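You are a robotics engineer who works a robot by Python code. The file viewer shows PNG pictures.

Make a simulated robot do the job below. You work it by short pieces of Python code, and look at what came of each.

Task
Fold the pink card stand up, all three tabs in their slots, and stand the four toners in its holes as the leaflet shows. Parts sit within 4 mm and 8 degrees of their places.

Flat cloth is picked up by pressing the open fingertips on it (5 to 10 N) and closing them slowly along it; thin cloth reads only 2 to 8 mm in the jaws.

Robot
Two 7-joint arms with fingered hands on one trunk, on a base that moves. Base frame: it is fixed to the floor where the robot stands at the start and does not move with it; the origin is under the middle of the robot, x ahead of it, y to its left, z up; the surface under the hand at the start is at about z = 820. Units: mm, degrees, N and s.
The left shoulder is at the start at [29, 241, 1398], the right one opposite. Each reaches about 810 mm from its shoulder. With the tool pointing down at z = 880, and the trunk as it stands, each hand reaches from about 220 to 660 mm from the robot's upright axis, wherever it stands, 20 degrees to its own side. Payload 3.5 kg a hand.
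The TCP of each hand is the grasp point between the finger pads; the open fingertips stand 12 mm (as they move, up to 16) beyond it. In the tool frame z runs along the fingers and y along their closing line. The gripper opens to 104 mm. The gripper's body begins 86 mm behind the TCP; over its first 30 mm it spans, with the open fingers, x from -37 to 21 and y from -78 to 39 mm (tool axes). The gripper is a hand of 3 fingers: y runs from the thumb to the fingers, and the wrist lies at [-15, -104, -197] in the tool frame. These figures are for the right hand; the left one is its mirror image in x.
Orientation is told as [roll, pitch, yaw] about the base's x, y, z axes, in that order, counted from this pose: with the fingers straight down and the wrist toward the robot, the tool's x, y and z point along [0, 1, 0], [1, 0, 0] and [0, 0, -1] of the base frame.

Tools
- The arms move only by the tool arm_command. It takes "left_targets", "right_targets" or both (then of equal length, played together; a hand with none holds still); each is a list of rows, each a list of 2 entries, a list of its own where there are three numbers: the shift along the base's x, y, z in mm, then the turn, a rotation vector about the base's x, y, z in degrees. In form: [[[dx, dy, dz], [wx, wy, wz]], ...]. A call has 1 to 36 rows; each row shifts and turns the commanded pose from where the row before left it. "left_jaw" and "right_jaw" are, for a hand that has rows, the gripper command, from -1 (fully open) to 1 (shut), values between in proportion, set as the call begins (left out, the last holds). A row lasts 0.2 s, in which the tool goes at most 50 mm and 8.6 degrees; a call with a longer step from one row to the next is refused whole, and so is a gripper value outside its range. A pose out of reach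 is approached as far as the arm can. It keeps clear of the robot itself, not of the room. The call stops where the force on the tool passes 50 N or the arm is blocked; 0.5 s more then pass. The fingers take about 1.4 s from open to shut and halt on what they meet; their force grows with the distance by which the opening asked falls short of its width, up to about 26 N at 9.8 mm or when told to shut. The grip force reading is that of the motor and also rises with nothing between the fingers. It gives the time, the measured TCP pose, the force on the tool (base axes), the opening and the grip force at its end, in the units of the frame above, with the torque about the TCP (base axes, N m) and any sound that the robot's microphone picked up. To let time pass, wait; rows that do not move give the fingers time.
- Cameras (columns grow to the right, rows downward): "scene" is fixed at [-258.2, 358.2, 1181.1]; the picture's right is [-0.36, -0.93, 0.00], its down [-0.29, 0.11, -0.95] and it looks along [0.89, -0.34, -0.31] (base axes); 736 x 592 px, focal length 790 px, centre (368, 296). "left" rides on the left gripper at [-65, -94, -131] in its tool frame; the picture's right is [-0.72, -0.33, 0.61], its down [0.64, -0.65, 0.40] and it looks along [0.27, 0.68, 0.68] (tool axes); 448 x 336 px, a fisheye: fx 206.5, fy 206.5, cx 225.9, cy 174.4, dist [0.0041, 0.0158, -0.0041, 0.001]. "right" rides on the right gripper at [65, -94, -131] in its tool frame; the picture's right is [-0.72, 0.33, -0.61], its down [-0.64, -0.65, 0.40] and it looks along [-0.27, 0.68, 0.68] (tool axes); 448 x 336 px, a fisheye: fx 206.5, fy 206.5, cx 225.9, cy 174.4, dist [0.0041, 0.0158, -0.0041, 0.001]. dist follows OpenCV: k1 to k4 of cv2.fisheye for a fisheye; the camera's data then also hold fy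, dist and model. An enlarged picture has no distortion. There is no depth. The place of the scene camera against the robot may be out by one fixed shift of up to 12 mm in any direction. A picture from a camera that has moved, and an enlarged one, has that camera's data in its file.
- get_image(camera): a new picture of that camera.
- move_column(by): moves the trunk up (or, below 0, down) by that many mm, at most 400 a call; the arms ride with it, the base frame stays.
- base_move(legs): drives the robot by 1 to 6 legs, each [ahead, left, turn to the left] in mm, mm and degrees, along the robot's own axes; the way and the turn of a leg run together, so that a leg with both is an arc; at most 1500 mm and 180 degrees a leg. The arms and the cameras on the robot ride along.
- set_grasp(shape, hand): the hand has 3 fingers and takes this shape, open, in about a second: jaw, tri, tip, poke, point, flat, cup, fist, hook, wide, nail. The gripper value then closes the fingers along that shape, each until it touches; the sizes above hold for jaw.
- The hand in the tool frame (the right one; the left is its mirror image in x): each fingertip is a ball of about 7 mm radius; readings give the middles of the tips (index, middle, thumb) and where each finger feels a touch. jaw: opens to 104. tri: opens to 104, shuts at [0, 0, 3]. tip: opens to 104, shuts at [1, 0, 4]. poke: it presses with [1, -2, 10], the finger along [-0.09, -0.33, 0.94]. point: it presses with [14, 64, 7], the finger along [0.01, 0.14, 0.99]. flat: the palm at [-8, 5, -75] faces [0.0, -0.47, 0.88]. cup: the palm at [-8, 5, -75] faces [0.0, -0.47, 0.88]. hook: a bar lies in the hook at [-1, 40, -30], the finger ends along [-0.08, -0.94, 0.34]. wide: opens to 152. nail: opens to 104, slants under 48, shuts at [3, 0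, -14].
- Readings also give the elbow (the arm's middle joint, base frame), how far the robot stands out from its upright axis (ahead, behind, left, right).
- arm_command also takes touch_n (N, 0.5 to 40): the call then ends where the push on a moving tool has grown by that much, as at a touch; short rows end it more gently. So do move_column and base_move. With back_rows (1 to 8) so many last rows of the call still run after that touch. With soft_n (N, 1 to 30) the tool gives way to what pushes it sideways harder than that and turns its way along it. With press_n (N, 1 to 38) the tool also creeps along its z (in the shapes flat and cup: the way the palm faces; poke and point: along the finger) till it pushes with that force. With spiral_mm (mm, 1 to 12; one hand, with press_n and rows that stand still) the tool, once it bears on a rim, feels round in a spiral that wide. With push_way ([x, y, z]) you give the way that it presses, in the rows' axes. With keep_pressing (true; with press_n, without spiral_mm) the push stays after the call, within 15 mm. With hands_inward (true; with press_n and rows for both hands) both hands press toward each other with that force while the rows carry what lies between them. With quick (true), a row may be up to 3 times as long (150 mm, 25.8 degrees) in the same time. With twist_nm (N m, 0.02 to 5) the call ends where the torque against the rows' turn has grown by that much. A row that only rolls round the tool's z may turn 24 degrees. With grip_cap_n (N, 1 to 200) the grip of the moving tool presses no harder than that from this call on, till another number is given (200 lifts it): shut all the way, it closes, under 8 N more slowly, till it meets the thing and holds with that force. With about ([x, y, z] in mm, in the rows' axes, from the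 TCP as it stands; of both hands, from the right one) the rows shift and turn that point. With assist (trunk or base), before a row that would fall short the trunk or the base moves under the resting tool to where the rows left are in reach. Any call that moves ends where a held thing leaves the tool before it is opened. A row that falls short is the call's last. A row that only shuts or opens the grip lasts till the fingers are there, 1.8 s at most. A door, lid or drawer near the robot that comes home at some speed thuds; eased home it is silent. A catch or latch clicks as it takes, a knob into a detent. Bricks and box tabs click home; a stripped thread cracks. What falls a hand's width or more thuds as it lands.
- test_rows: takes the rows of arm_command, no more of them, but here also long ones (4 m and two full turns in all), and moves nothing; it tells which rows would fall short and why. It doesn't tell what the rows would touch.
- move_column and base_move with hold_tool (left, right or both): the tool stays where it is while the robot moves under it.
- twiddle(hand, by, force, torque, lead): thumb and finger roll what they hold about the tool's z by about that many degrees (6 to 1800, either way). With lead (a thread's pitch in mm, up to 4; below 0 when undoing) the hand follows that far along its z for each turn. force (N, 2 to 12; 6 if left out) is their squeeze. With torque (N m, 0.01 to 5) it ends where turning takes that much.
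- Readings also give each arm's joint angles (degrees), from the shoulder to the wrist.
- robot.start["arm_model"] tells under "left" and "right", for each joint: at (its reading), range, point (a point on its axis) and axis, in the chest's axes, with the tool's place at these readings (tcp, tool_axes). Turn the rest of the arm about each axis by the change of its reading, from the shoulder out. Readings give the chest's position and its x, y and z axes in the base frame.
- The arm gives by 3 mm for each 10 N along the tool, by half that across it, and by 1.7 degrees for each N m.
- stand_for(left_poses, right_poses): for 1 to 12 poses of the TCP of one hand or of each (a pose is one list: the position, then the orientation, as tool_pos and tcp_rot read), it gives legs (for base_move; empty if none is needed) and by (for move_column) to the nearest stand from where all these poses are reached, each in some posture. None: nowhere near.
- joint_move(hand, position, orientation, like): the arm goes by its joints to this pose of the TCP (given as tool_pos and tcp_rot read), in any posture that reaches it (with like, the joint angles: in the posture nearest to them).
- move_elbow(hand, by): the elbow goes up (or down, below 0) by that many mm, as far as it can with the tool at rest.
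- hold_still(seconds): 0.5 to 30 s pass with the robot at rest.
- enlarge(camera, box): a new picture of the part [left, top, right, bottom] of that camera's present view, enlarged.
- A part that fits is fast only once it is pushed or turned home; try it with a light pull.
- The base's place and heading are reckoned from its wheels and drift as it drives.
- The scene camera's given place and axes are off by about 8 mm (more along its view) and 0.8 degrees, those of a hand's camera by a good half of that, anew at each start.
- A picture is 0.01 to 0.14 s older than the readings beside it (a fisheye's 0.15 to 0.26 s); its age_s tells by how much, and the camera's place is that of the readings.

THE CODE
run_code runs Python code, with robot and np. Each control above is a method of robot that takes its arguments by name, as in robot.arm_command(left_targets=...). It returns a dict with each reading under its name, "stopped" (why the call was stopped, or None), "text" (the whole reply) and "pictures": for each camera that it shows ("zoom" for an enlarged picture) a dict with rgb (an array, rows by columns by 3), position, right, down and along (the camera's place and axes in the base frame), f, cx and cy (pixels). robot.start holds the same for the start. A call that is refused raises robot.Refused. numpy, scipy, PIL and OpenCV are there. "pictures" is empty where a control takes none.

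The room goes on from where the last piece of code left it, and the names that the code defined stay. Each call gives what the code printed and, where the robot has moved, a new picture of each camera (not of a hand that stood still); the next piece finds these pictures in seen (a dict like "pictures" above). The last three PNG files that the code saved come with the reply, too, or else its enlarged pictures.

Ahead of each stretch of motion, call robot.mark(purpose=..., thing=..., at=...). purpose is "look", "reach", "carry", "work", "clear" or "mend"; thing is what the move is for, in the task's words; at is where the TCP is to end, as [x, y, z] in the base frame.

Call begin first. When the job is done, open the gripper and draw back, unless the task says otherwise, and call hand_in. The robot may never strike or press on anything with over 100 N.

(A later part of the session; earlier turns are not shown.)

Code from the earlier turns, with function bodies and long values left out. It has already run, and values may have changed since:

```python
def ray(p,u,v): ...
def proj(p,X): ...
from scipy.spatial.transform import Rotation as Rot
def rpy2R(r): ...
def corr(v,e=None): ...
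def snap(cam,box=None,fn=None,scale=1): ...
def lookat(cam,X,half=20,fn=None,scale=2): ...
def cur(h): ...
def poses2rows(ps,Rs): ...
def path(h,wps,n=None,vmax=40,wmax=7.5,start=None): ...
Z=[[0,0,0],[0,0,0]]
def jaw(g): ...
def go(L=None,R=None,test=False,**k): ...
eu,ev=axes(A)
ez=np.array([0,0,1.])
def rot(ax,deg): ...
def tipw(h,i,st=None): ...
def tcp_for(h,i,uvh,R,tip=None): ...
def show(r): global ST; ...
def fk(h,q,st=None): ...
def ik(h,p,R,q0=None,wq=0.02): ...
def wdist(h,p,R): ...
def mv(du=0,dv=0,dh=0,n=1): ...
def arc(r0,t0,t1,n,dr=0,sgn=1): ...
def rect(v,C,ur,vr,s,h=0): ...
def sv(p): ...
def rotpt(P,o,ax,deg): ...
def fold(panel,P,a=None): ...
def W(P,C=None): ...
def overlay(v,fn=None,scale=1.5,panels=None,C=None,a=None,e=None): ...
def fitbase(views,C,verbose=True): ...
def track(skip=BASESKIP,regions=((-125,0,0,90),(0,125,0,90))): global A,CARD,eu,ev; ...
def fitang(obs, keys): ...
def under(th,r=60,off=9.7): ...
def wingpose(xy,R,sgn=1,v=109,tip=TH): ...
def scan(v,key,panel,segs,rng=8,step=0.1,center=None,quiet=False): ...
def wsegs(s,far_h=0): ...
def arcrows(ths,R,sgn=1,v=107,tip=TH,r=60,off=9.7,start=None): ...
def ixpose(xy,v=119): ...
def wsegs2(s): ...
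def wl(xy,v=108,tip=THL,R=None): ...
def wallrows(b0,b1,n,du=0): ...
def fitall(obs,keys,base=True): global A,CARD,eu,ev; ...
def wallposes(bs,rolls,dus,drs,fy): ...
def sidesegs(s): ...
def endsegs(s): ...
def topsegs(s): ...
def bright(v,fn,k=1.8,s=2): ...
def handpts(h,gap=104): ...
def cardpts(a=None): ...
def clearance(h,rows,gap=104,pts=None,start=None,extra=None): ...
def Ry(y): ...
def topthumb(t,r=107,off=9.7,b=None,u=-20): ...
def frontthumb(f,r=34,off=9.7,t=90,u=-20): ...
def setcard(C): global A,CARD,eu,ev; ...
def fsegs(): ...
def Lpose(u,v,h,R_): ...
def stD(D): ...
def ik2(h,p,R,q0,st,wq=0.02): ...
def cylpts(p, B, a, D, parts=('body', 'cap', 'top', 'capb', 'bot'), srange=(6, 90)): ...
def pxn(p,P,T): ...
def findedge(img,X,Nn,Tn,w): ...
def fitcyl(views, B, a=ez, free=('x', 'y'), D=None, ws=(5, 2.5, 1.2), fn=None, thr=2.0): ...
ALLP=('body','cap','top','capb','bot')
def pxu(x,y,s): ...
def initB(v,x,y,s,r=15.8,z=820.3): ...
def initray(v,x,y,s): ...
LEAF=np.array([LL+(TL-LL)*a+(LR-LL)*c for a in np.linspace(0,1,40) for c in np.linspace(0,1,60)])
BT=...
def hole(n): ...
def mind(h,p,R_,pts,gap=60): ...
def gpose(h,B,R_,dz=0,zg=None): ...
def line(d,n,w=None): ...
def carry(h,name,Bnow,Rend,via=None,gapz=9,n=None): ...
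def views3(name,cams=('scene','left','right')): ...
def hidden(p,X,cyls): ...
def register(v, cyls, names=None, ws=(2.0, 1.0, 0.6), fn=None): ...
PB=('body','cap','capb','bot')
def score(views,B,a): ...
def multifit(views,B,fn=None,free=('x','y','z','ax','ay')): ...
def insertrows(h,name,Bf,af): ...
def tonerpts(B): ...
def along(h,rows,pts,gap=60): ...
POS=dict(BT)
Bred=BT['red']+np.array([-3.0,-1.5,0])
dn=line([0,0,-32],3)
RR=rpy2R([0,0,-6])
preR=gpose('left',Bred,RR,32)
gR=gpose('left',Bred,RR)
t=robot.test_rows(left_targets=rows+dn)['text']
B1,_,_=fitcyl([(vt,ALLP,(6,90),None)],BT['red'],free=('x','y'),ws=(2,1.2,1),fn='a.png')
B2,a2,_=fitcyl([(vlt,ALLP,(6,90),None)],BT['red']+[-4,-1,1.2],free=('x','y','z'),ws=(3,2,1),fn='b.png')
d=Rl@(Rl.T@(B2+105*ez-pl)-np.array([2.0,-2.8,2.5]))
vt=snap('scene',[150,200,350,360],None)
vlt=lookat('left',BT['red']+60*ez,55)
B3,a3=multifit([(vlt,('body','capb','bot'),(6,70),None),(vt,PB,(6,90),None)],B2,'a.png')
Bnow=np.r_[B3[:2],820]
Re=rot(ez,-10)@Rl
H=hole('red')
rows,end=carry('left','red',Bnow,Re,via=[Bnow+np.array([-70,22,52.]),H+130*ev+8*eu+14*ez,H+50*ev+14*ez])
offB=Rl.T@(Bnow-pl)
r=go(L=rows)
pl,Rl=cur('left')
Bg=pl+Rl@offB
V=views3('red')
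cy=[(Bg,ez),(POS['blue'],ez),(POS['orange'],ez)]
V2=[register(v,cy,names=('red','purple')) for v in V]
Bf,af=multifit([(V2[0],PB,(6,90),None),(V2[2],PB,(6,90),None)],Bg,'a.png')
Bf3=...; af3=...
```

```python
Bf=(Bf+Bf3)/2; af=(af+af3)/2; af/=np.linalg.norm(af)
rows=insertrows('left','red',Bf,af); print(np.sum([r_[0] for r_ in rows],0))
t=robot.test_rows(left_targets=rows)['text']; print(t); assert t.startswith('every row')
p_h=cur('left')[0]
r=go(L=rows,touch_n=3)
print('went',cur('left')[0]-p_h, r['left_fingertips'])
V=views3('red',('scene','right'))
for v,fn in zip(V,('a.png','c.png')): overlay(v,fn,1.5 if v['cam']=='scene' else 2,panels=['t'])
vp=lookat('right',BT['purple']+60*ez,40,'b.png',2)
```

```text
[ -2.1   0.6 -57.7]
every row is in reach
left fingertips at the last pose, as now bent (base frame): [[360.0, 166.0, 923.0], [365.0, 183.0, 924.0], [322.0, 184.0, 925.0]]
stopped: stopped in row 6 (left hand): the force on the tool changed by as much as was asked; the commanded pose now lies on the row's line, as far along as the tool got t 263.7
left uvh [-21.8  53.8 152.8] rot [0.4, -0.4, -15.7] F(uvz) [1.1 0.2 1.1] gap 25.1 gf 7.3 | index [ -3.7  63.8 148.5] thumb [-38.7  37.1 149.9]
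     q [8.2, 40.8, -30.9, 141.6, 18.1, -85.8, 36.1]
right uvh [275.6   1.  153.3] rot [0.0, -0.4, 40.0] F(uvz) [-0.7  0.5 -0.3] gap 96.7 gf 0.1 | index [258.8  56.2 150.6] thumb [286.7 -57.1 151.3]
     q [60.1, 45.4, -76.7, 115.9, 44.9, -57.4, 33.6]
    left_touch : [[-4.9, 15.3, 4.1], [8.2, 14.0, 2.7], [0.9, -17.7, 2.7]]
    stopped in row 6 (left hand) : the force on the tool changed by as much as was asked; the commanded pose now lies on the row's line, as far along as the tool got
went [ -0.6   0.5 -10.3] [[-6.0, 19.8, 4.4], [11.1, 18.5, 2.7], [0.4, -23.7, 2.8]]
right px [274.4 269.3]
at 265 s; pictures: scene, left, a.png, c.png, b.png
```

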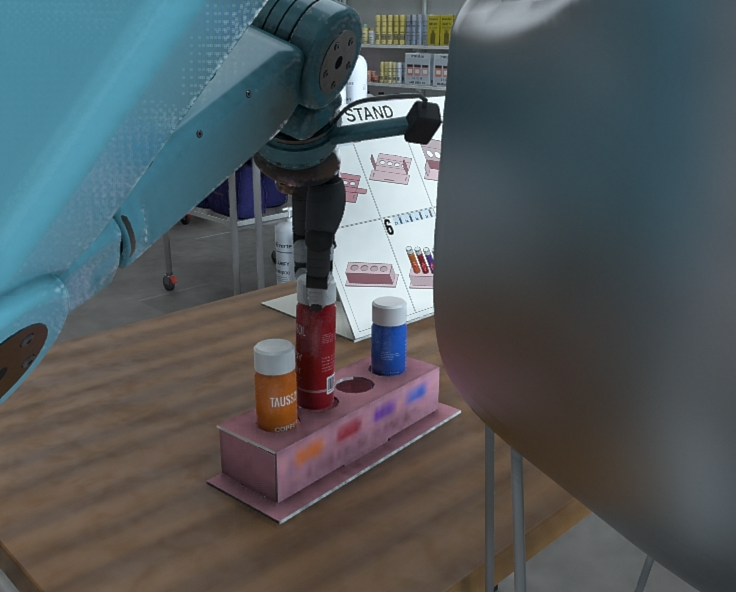

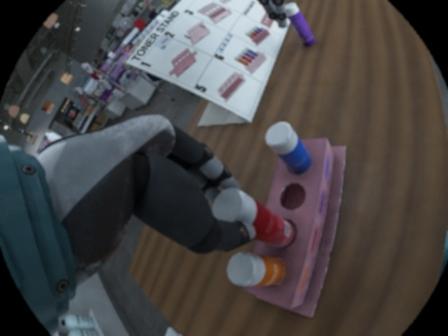

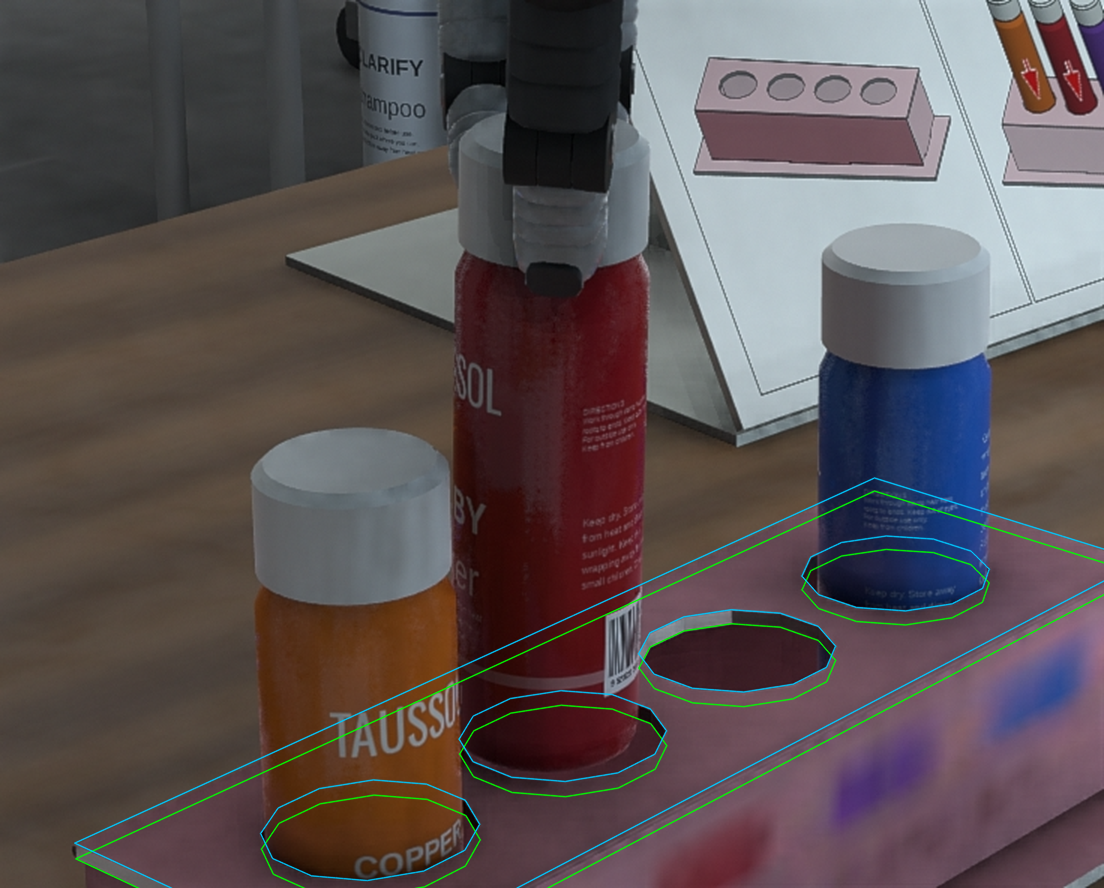

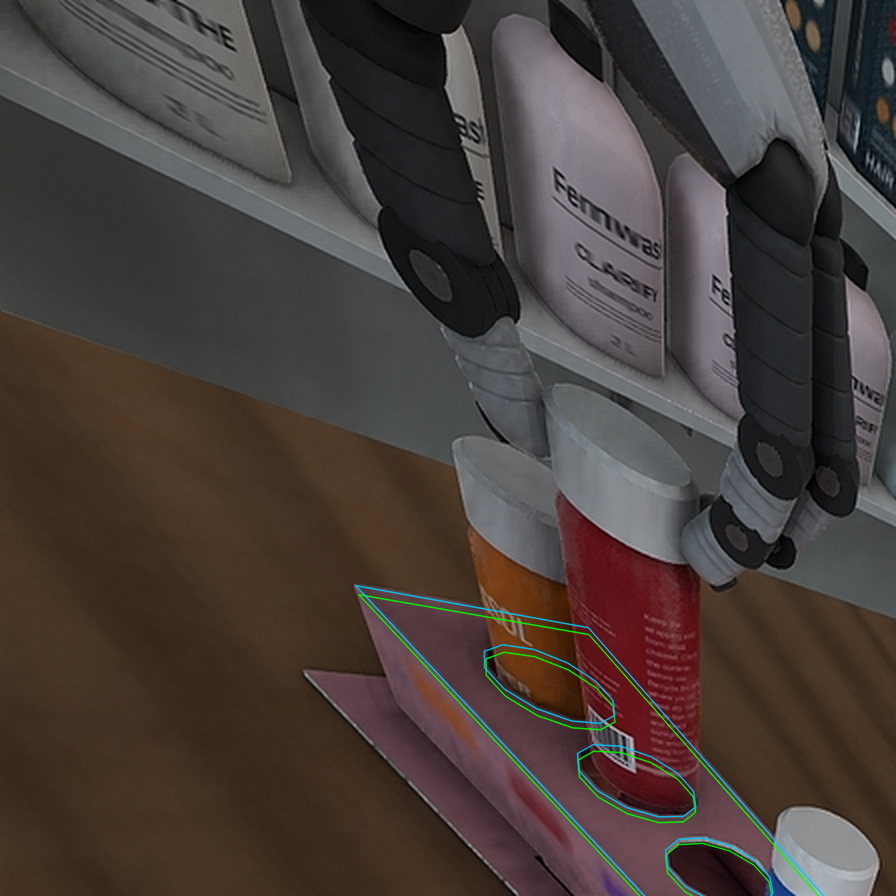

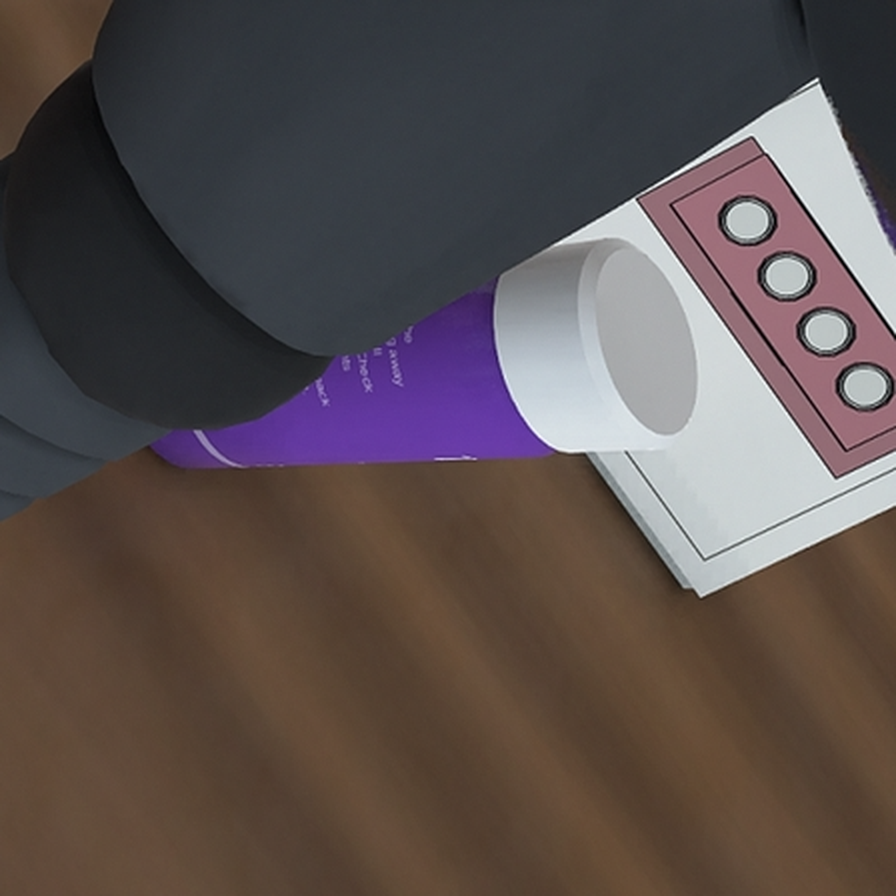

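```python
V=views3('red')
Bg=Bf+np.array([0,1.5,-10.])
cy=[(Bg,ez),(POS['blue'],ez),(POS['orange'],ez)]
V2=[register(v,cy,names=('red','purple')) for v in V]
mk=lambda x,y: x*1.5>470
Bf,af=multifit([(V2[0],PB,(6,90),None),(V2[2],PB,(6,90),None)],Bg,'a.png')
print('foot-hole',Bf-hole('red'),np.degrees(af[:2]))
Bf3,af3,_=fitcyl([(V2[0],PB,(6,90),None),(V2[1],('body','capb','bot'),(6,70),None)],Bf,af,free=('x','y','z','ax','ay'),ws=(1.5,1.0,0.8),fn='b.png')
print('scene+left',Bf3-hole('red'),np.degrees(af3[:2]))
vzz=lookat('scene',hole('red'),22); bright(vzz,'c.png',1.8,1.4)
go(L=[Z],test=True); print(tipw('left',0),tipw('left',1),tipw('left',2))
```

```text
scene shift [-0.   0.1  0. ] n 15 med 0.01
left shift [ 0.2  0.2 -0.5] n 17 med 0.01
right shift [0.6 0.  1.2] n 10 med 0.04
scores [1067, 1066, 1066, 1065, 1062, 951, 891, 866, 767, 758]
fit {'x': 344.12, 'y': 181.75, 'z': 869.4, 'ax': -0.013, 'ay': -0.037} n 111 med res mm 0.16
foot-hole [ 1.7  3.  -0.2] [-0.7 -2.1]
fit {'x': 343.56, 'y': 181.5, 'z': 869.57, 'ax': -0.017, 'ay': -0.031} n 102 med res mm 0.13
scene+left [ 1.2  2.8 -0.1] [-1.  -1.8]
scene px [318.1 402.1]
every row is in reach
left fingertips at the last pose, as now bent (base frame): [[360.0, 165.0, 971.0], [364.0, 182.0, 971.0], [320.0, 183.0, 972.0]]
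[361.5 165.9 971.6] [364.8 182.7 973.4] [321.3 183.8 972.9]
at 271 s; pictures: scene, a.png, b.png, c.png
```

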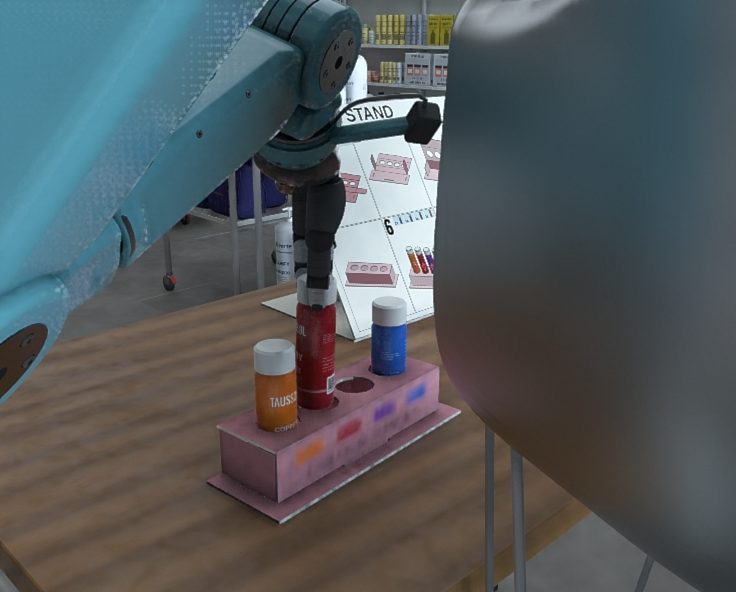

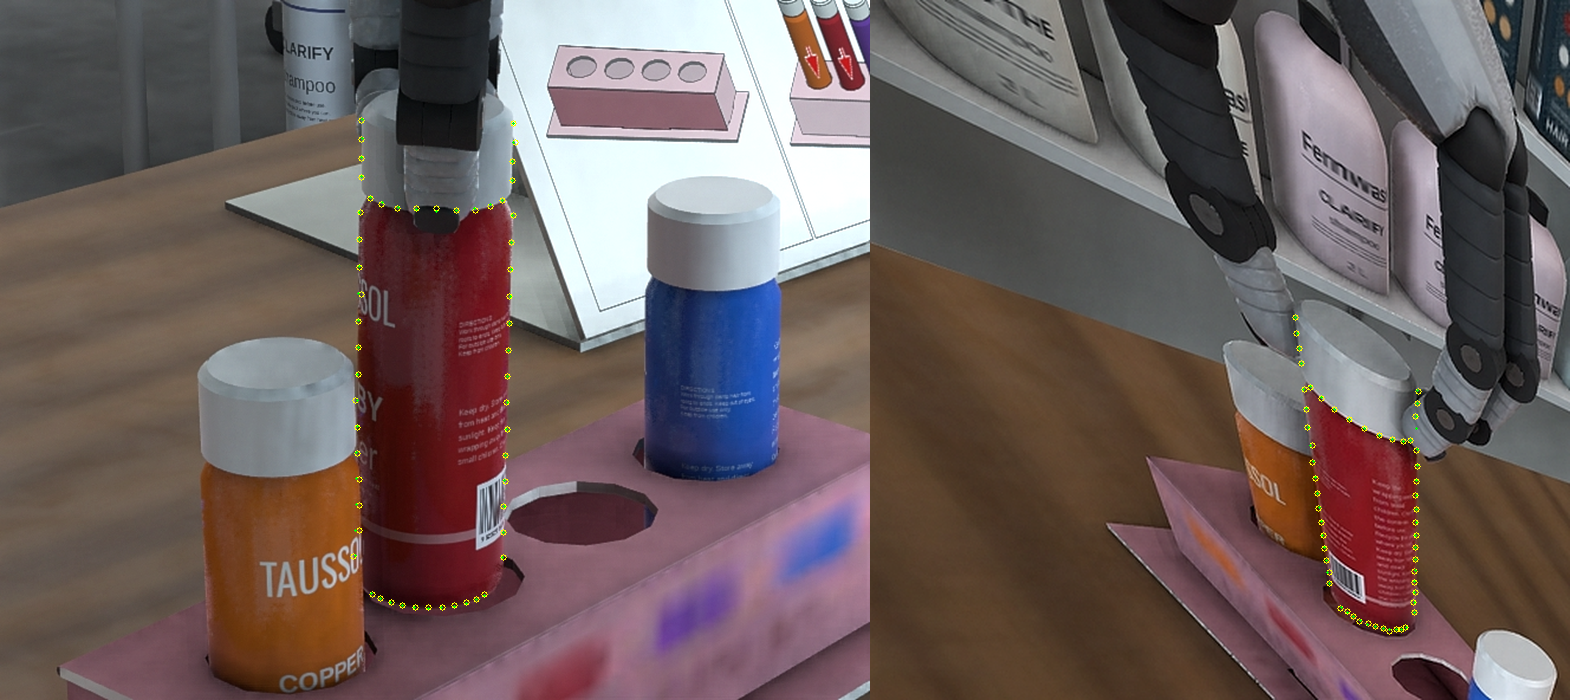

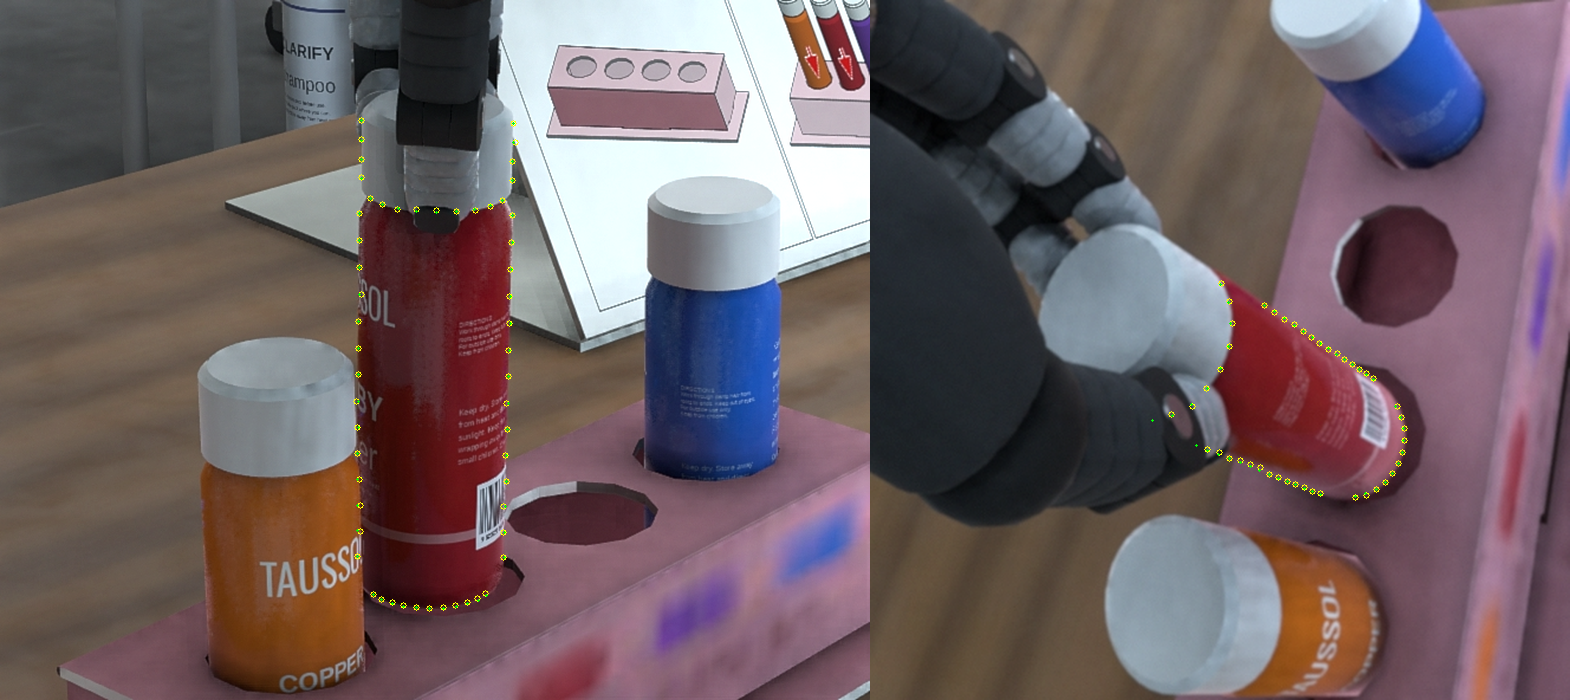

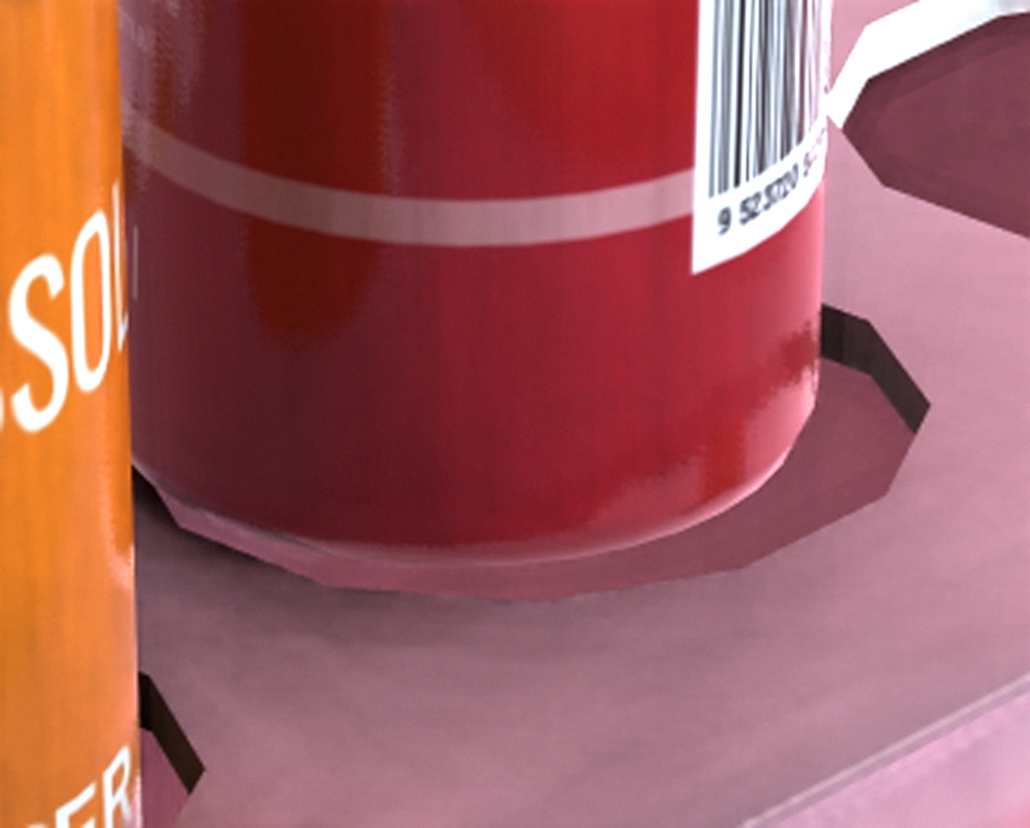

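```python
Bf=(Bf+Bf3)/2; af=(af+af3)/2; af/=np.linalg.norm(af)
p,R_=cur('left'); H=hole('red'); w=np.cross(af,ez)*0.7
ps=[p];Rs=[R_]
for k,z in((.15,1.8),(.6,2.6),(0.8,2.6)):
    Q=Rot.from_rotvec(w*k/0.8).as_matrix(); foot=Bf+(H-Bf)*[k,k,0]; foot[2]=H[2]+z; ps.append(foot+Q@(p-Bf)); Rs.append(Q@R_)
rows=poses2rows(np.array(ps),np.array(Rs)); print(np.round(rows,2).tolist())
robot.mark(purpose='mend',thing='red toner',at=ps[-1].tolist())
r=go(L=rows)
def measure(name,Bg,hand,names,others):
    global V,V2
    V=views3(name); cy=[(Bg,ez)]+[(POS[k],ez) for k in others]
    V2=[register(v,cy,names=names) for v in V]
    far,near=(V2[2],V2[1]) if hand=='left' else (V2[1],V2[2])
    B1,a1=multifit([(V2[0],PB,(6,90),None),(far,PB,(6,90),None)],Bg,'a.png'); print('scene+other hand',B1-hole(name),np.degrees(a1[:2]))
    B2,a2,_=fitcyl([(V2[0],PB,(6,90),None),(near,('body','capb','bot'),(6,70),None)],B1,a1,free=('x','y','z','ax','ay'),ws=(1.5,1.0,0.8),fn='b.png'); print('scene+own hand',B2-hole(name),np.degrees(a2[:2]))
    a=(a1+a2)/2; return (B1+B2)/2,a/np.linalg.norm(a)
Bf,af=measure('red',H+2.5*ez,'left',('red','purple'),('blue','orange'))
vzz=lookat('scene',hole('red'),22); bright(vzz,'c.png',1.8,1.4)
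```

```text
[[[-0.01, 0.04, 1.97], [-0.25, 0.11, -0.0]], [[-0.03, 0.11, 0.84], [-0.76, 0.34, -0.0]], [[-0.01, 0.05, 0.01], [-0.34, 0.15, 0.0]]]
stopped: None t 271.6
left uvh [-22.9  52.8 155.4] rot [-1.2, -0.2, -15.7] F(uvz) [0.1 1.1 0.4] gap 24.0 gf 6.7 | index [ -5.   61.7 150.8] thumb [-39.2  35.1 152.6]
     q [8.0, 41.3, -29.5, 141.8, 20.4, -85.1, 36.4]
right uvh [275.7   1.1 153.4] rot [0.0, -0.4, 40.0] F(uvz) [-0.9 -0.9  0.5] gap 96.7 gf 0.0 | index [258.9  56.3 150.7] thumb [286.8 -56.9 151.4]
     q [60.1, 45.4, -76.7, 115.9, 44.9, -57.4, 33.6]
    left_touch : [[-5.0, 14.6, 5.7], [7.0, 13.4, 4.5], [-0.4, -18.6, 3.0]]
scene shift [-0.2  0.1  0. ] n 18 med 0.04
left shift [-0.2 -0.2 -0.6] n 14 med 0.01
right shift [ 0.6 -0.4  1.5] n 13 med 0.07
scores [1082, 1080, 1080, 1049, 920, 917, 915, 909, 826, 715]
fit {'x': 341.51, 'y': 175.88, 'z': 871.47, 'ax': 0.008, 'ay': 0.021} n 112 med res mm 0.16
scene+other hand [-0.9 -2.8  1.8] [0.5 1.2]
fit {'x': 340.51, 'y': 175.96, 'z': 871.92, 'ax': 0.009, 'ay': 0.024} n 102 med res mm 0.13
scene+own hand [-1.9 -2.8  2.3] [0.5 1.4]
scene px [318.1 402.1]
at 274 s; pictures: scene, a.png, b.png, c.png
```

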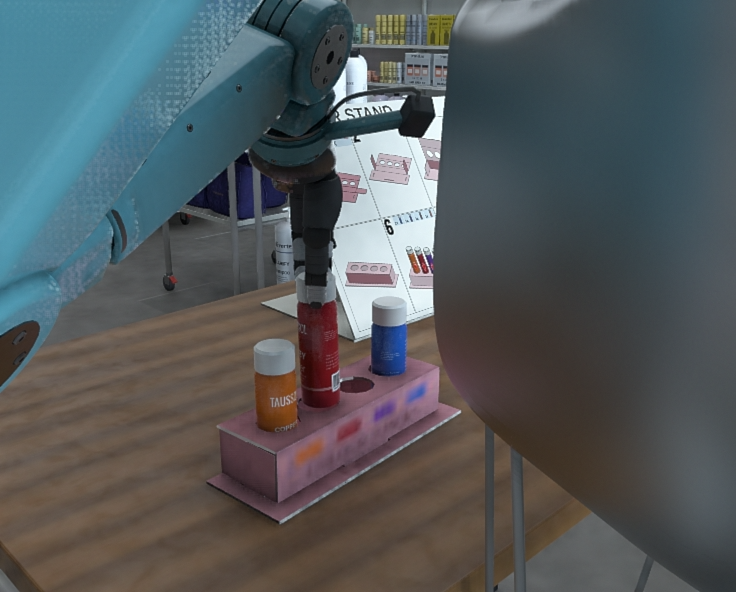

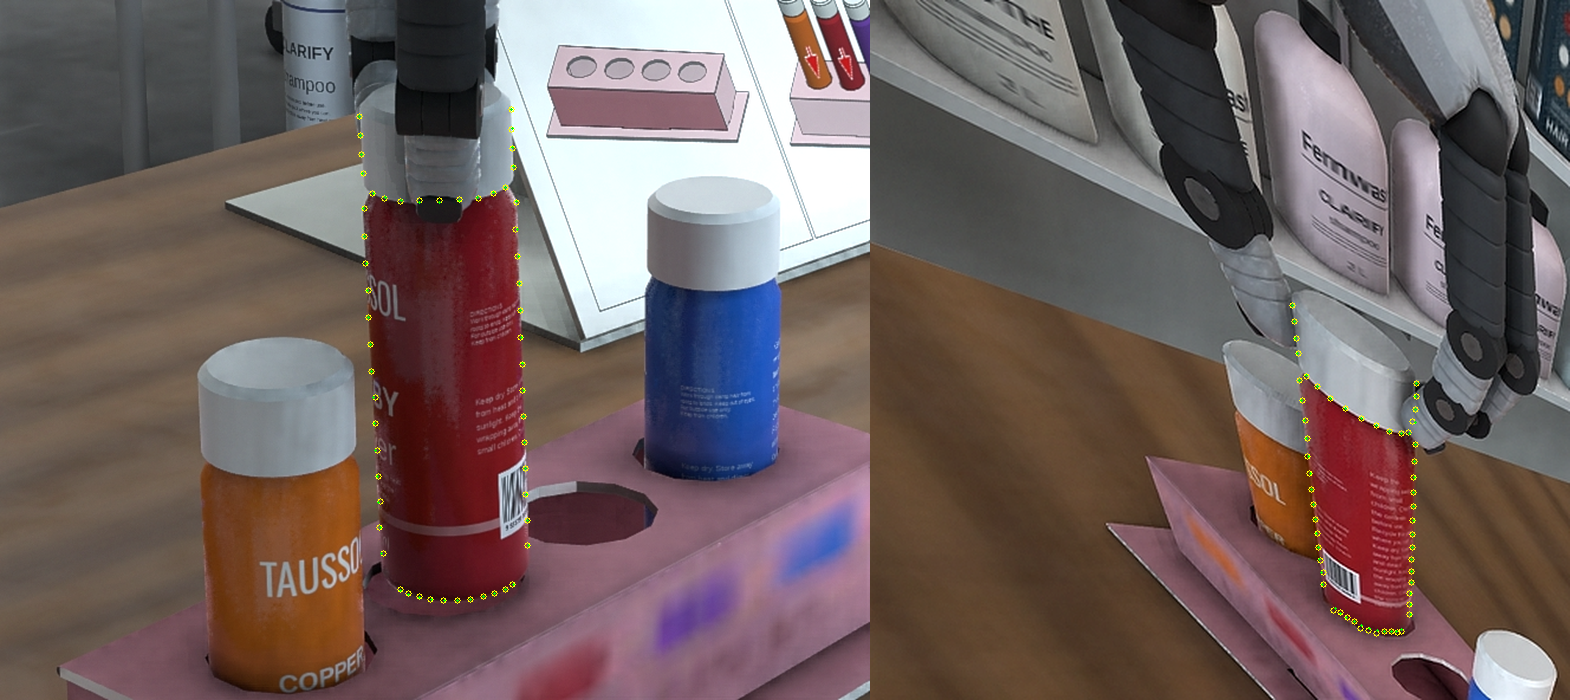

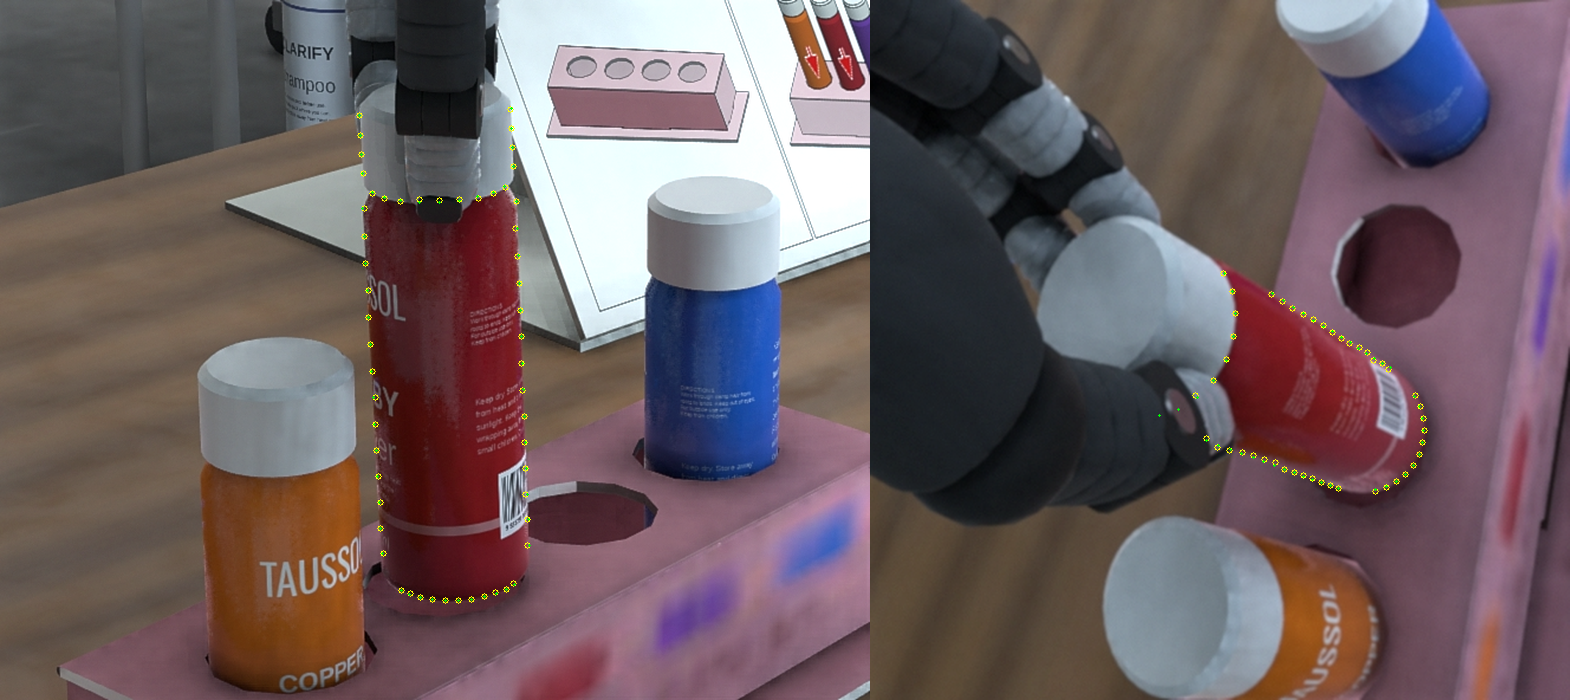

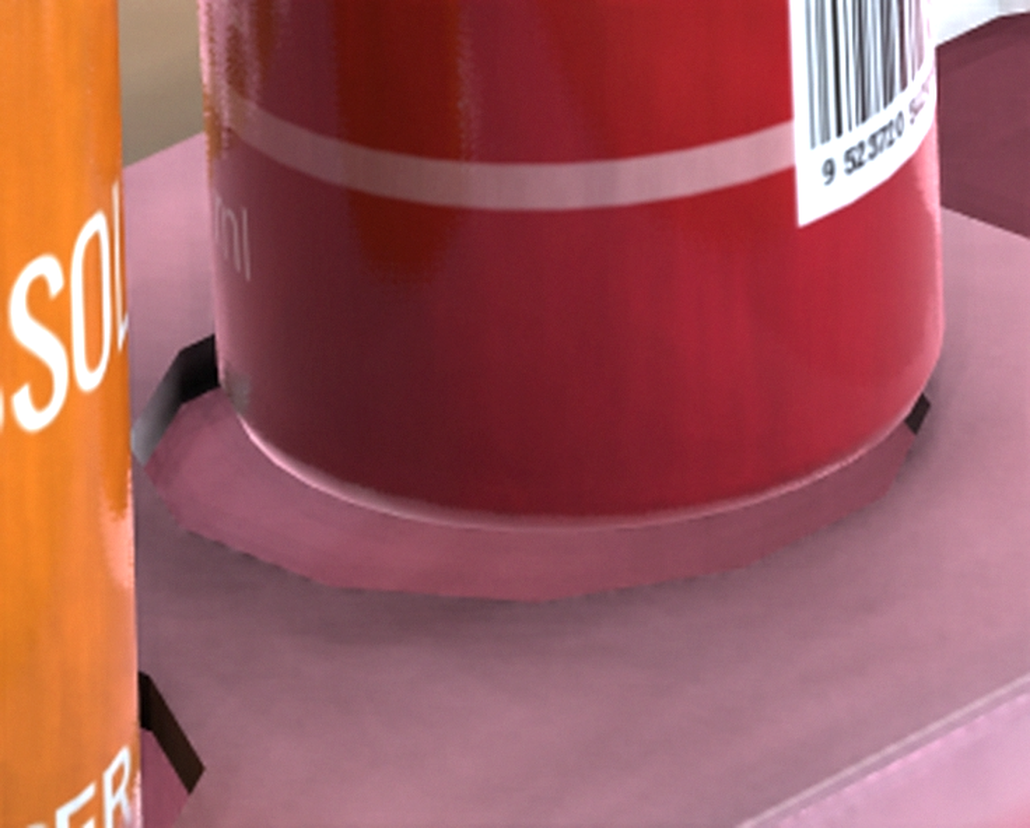

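```python
p_h=cur('left')[0]
robot.mark(purpose='carry',thing='red toner',at=(p_h+np.array([0.6,1.2,-49.5])).tolist())
rows=[[[0.6,1.3,0],[0,0,0]],[[0.5,1.0,-0.2],[0,0,0]],[[0,0,-0.8],[0,0,0]],[[0,0,-1.5],[0,0,0]],[[0,0,-2.5],[0,0,0]],[[0,0,-4],[0,0,0]]]
rows+=[[[-0.06,-0.15,-dz],[0,0,0]] for dz in [5]*7+[2.5,1.5,1,0.5]]
print(np.sum([r_[0] for r_ in rows],0))
r=go(L=rows,touch_n=2.5)
print('went',cur('left')[0]-p_h, r['left_fingertips'])
V=views3('red',('scene','right'))
for v,fn in zip(V,('a.png','c.png')): overlay(v,fn,1.5 if v['cam']=='scene' else 2,panels=['t'])
```

```text
[  0.4   0.7 -49.5]
stopped: stopped in row 17 (left hand): the force on the tool changed by as much as was asked; the commanded pose now lies on the row's line, as far along as the tool got t 278.5
left uvh [-23.4  54.4 106.8] rot [-1.2, -0.2, -15.7] F(uvz) [ 0.7 -0.6 -0.6] gap 23.9 gf 7.1 | index [ -4.5  63.3 103.4] thumb [-39.6  36.7 104. ]
     q [2.7, 41.0, -31.6, 135.2, 14.9, -75.2, 35.2]
right uvh [275.5   1.1 153.3] rot [0.0, -0.4, 40.0] F(uvz) [0.2 0.4 0.7] gap 96.7 gf 0.1 | index [258.8  56.3 150.6] thumb [286.7 -56.9 151.3]
     q [60.1, 45.4, -76.7, 115.9, 44.9, -57.4, 33.6]
    left_touch : [[-5.2, 15.2, 4.3], [6.8, 14.3, 3.3], [-0.2, -18.1, 2.8]]
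    stopped in row 17 (left hand) : the force on the tool changed by as much as was asked; the commanded pose now lies on the row's line, as far along as the tool got
went [  1.2   1.2 -48.6] [[-7.2, 19.6, 3.6], [9.3, 17.6, 4.3], [-0.7, -24.0, 2.8]]
at 279 s; pictures: scene, left, a.png, c.png
```

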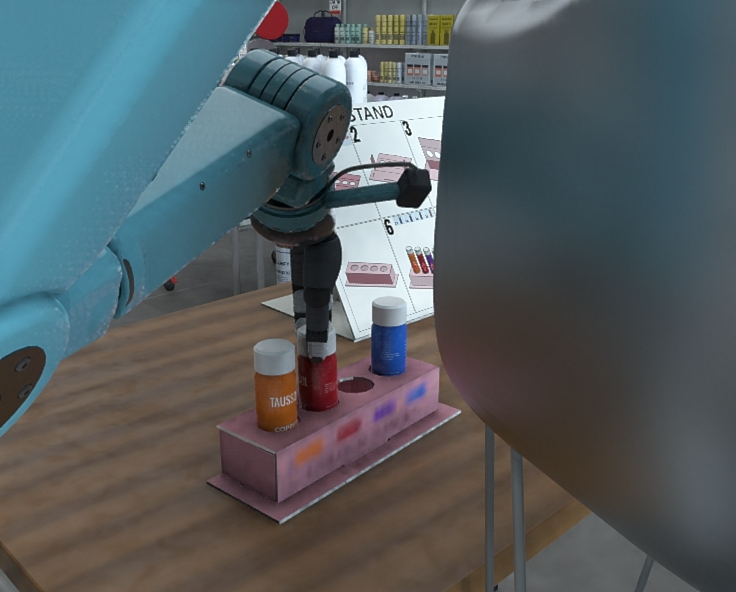

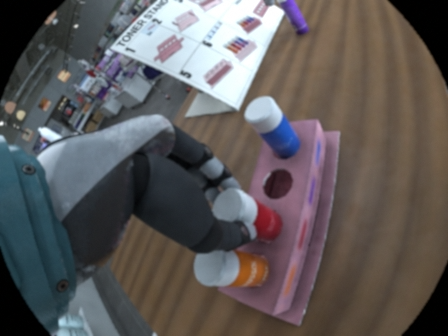

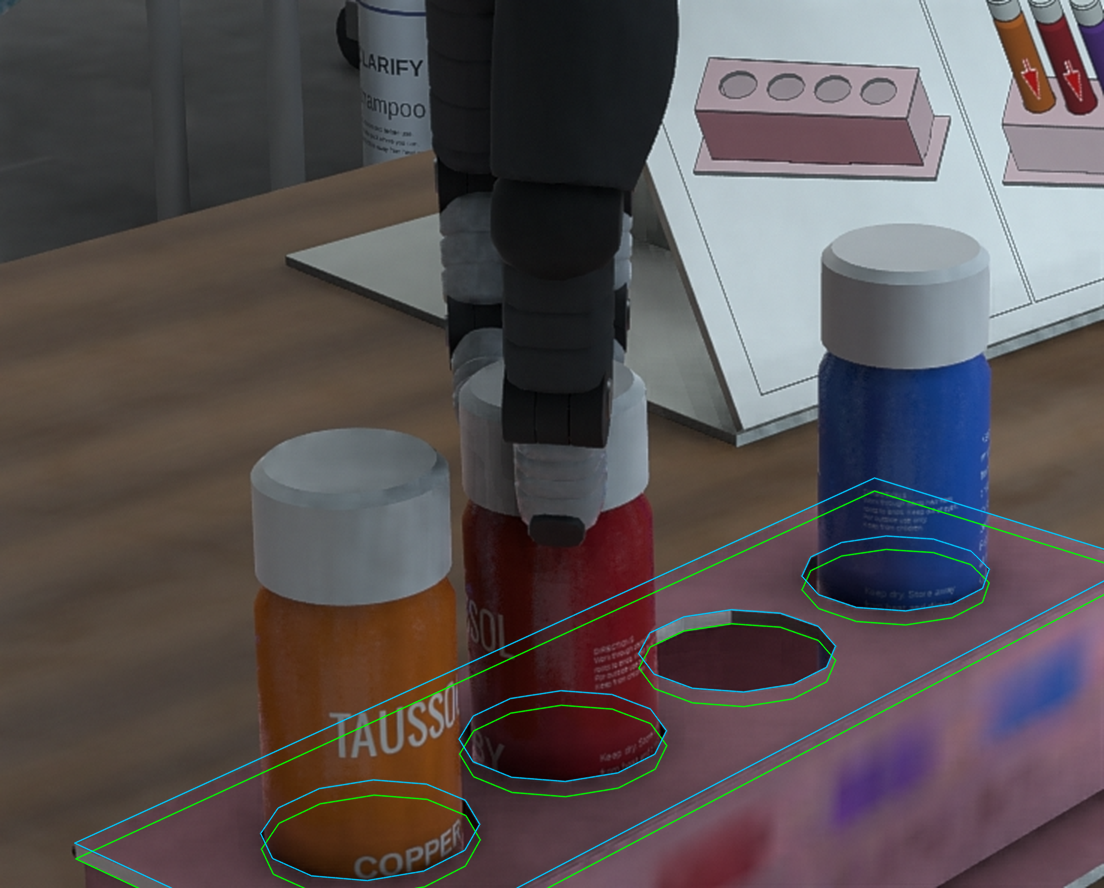

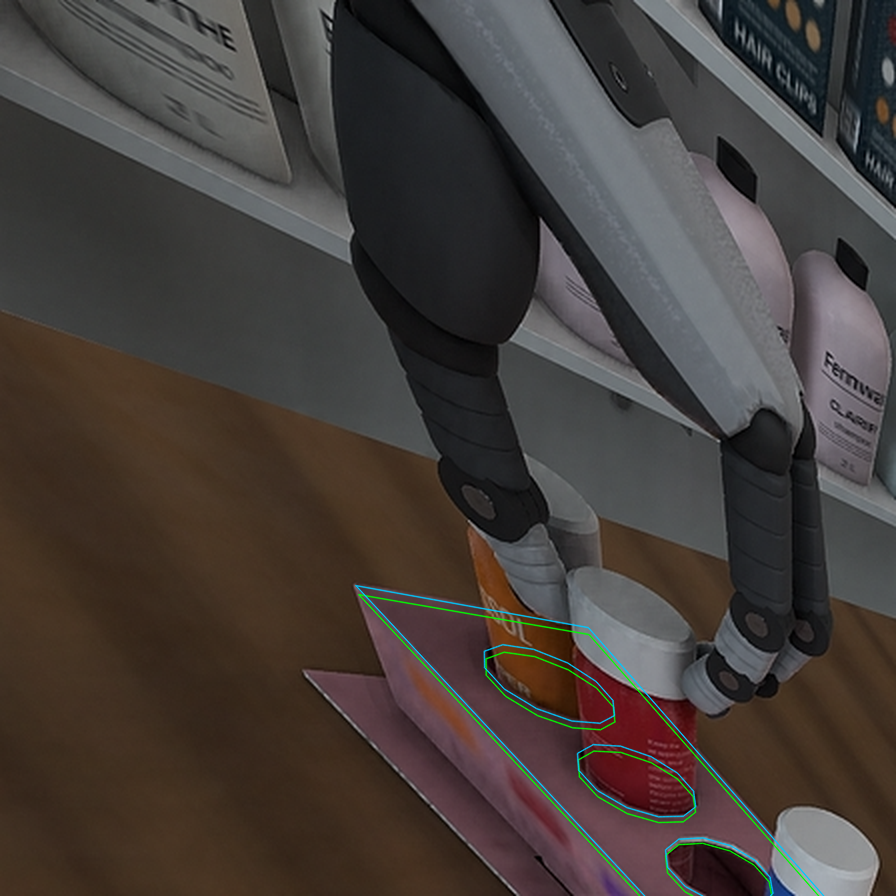

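```python
POS['red']=np.r_[hole('red')[:2],823.1]
o,d=ray(corr(vp),*pxu(645,342,2)); Xp=o+d*(935.5-o[2])/d[2]; print('purple top from right cam',Xp)
Bp,_,_=fitcyl([(vp,('cap','capb','top'),(6,40),None)],np.r_[Xp[:2],820],free=('x','y','z'),ws=(2,1.2,1))
BT['purple']=np.array([(Xp[0]+593.5)/2,(Xp[1]-219)/2,820]); print(BT['purple'])
RPp=rpy2R([0,-1.5,27]); preP=gpose('right',BT['purple'],RPp,32); gP=gpose('right',BT['purple'],RPp)
pl,Rl=cur('left'); pr,Rr=cur('right')
RLe=rpy2R([0,0,-50])
rowsL=path('left',[(pl+np.array([0,0,24.]),Rl),(pl+np.array([35,22,50.]),Rl),(np.array([520,300,995.]),RLe)],n=10,vmax=36)
rowsR=path('right',[(np.array([540,-190,985.]),rpy2R([0,-1,32])),preP],n=10)
allT=np.concatenate([tonerpts(B) for B in [POS['red'],POS['blue'],POS['orange'],BT['purple']]])
print(max(np.linalg.norm(r_[0]) for r_ in rowsL),'L toners',along('left',rowsL,allT,50),'R toners',along('right',rowsR+dn,allT,62),'R leaflet',along('right',rowsR+dn,LEAF,62))
H=hole('purple'); Re=rpy2R([0,-1.5,28.7]); ph=gpose('right',H+9*ez,Re)[0]
r2=path('right',[(gP[0]+[-60,60,60],RPp),(ph+90*ev+8*ez,Re),(ph,Re),(ph-57*ez,Re)],n=14,start=gP)
go(L=rowsL,R=rowsR+dn+r2,test=True)
```

```text
purple top from right cam [ 593.5 -215.3  935.5]
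fit {'x': 594.47, 'y': -215.28, 'z': 819.95} n 26 med res mm 0.02
[ 593.5 -217.2  820. ]
33.471571868103794 L toners [6, 7, 18, 32, 48, 72, 100, 131, 161, 182] R toners [143, 125, 103, 82, 63, 49, 40, 30, 24, 23, 17, 14, 14] R leaflet [195, 189, 181, 172, 161, 150, 138, 121, 107, 100, 95, 89, 84]
every row is in reach
left fingertips at the last pose, as now bent (base frame): [[528.0, 282.0, 991.0], [539.0, 293.0, 991.0], [505.0, 318.0, 992.0]]
right fingertips at the last pose, as now bent (base frame): [[411.0, 170.0, 928.0], [421.0, 156.0, 927.0], [312.0, 109.0, 927.0]]
at 281 s; pictures: scene
```

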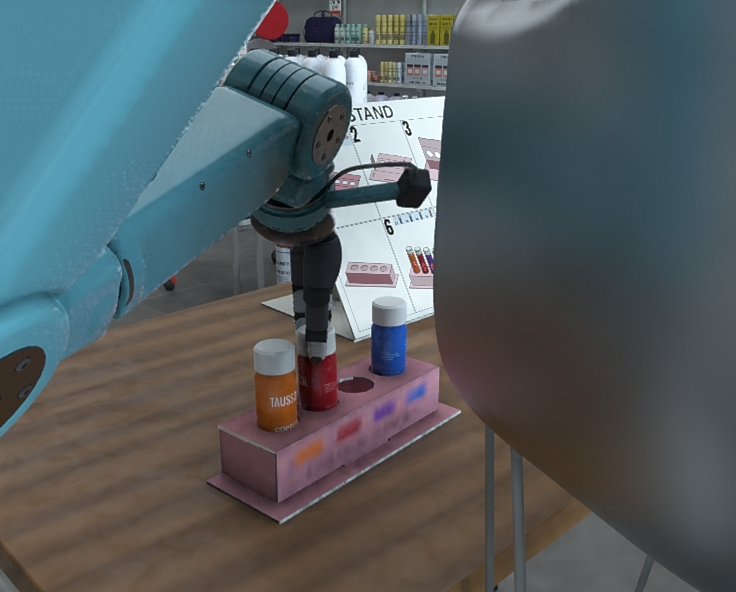

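```python
robot.mark(purpose='clear',thing='red toner',at=[520,300,995])
r=go(L=[Z,Z],left_jaw=jaw(52))
assert r['left_finger_gap']>44 and 'left_touch' not in r
robot.mark(purpose='reach',thing='purple toner',at=gP[0].tolist())
r=go(L=rowsL,R=rowsR,right_jaw=jaw(62))
print(r['right_fingertips'])
vrt=lookat('right',BT['purple']+70*ez,55)
B2,a2,_=fitcyl([(vrt,ALLP,(6,90),None)],np.array([594,-215.5,820]),free=('x','y','z'),ws=(3,2,1),fn='b.png')
pr,Rr=cur('right'); print('toner in tool (right cam)',Rr.T@(B2+105*ez-pr))
for i in range(3): print(i,(proj(corr(vrt),tipw('right',i))+.5)*700/448)
```

```text
stopped: None t 282.8
left uvh [-23.5  54.4 106.7] rot [-1.2, -0.2, -15.7] F(uvz) [ 0.4 -0.1  0. ] gap 49.1 gf 0.1 | index [  4.   73.9 102.1] thumb [-47.4  29.6 103.1]
     q [2.7, 41.1, -31.5, 135.2, 14.9, -75.1, 35.2]
right uvh [275.6   1.2 153.4] rot [0.0, -0.4, 40.0] F(uvz) [ 0.4 -0.2 -1. ] gap 96.7 gf 0.0 | index [258.8  56.4 150.7] thumb [286.7 -56.8 151.4]
     q [60.1, 45.4, -76.7, 115.9, 44.9, -57.4, 33.6]
    left_mean force : [-0.02, -0.06, 0.24]
    right_mean force : [-0.02, -0.15, 0.15]
stopped: None t 285.2
left uvh [-44.5 267.6 173.1] rot [-0.4, -0.2, -50.2] F(uvz) [-0.6  0.8  0.1] gap 49.0 gf 0.1 | index [-10.9 268.1 168.4] thumb [-78.3 260.8 169.5]
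     q [40.5, 45.1, -27.5, 85.5, 74.3, -72.5, -34.9]
right uvh [440.5  82.9 138.2] rot [0.1, -1.5, 26.9] F(uvz) [ 0.   0.1 -0.2] gap 61.3 gf 0.0 | index [435.7 121.4 135.2] thumb [438.3  43.5 135.3]
     q [64.4, 40.7, -72.1, 78.7, 61.7, -46.1, 11.9]
[[6.0, 38.2, 4.0], [-11.6, 37.8, 4.5], [1.0, -39.5, 1.9]]
right px [183.8 234.4]
fit {'x': 593.85, 'y': -213.67, 'z': 821.82} n 65 med res mm 0.19
toner in tool (right cam) [-0.3  1.8 34.5]
0 [629.7  22.9]
1 [693.7  84. ]
2 [477.6 432.6]
at 285 s; pictures: scene, right, left, b.png
```

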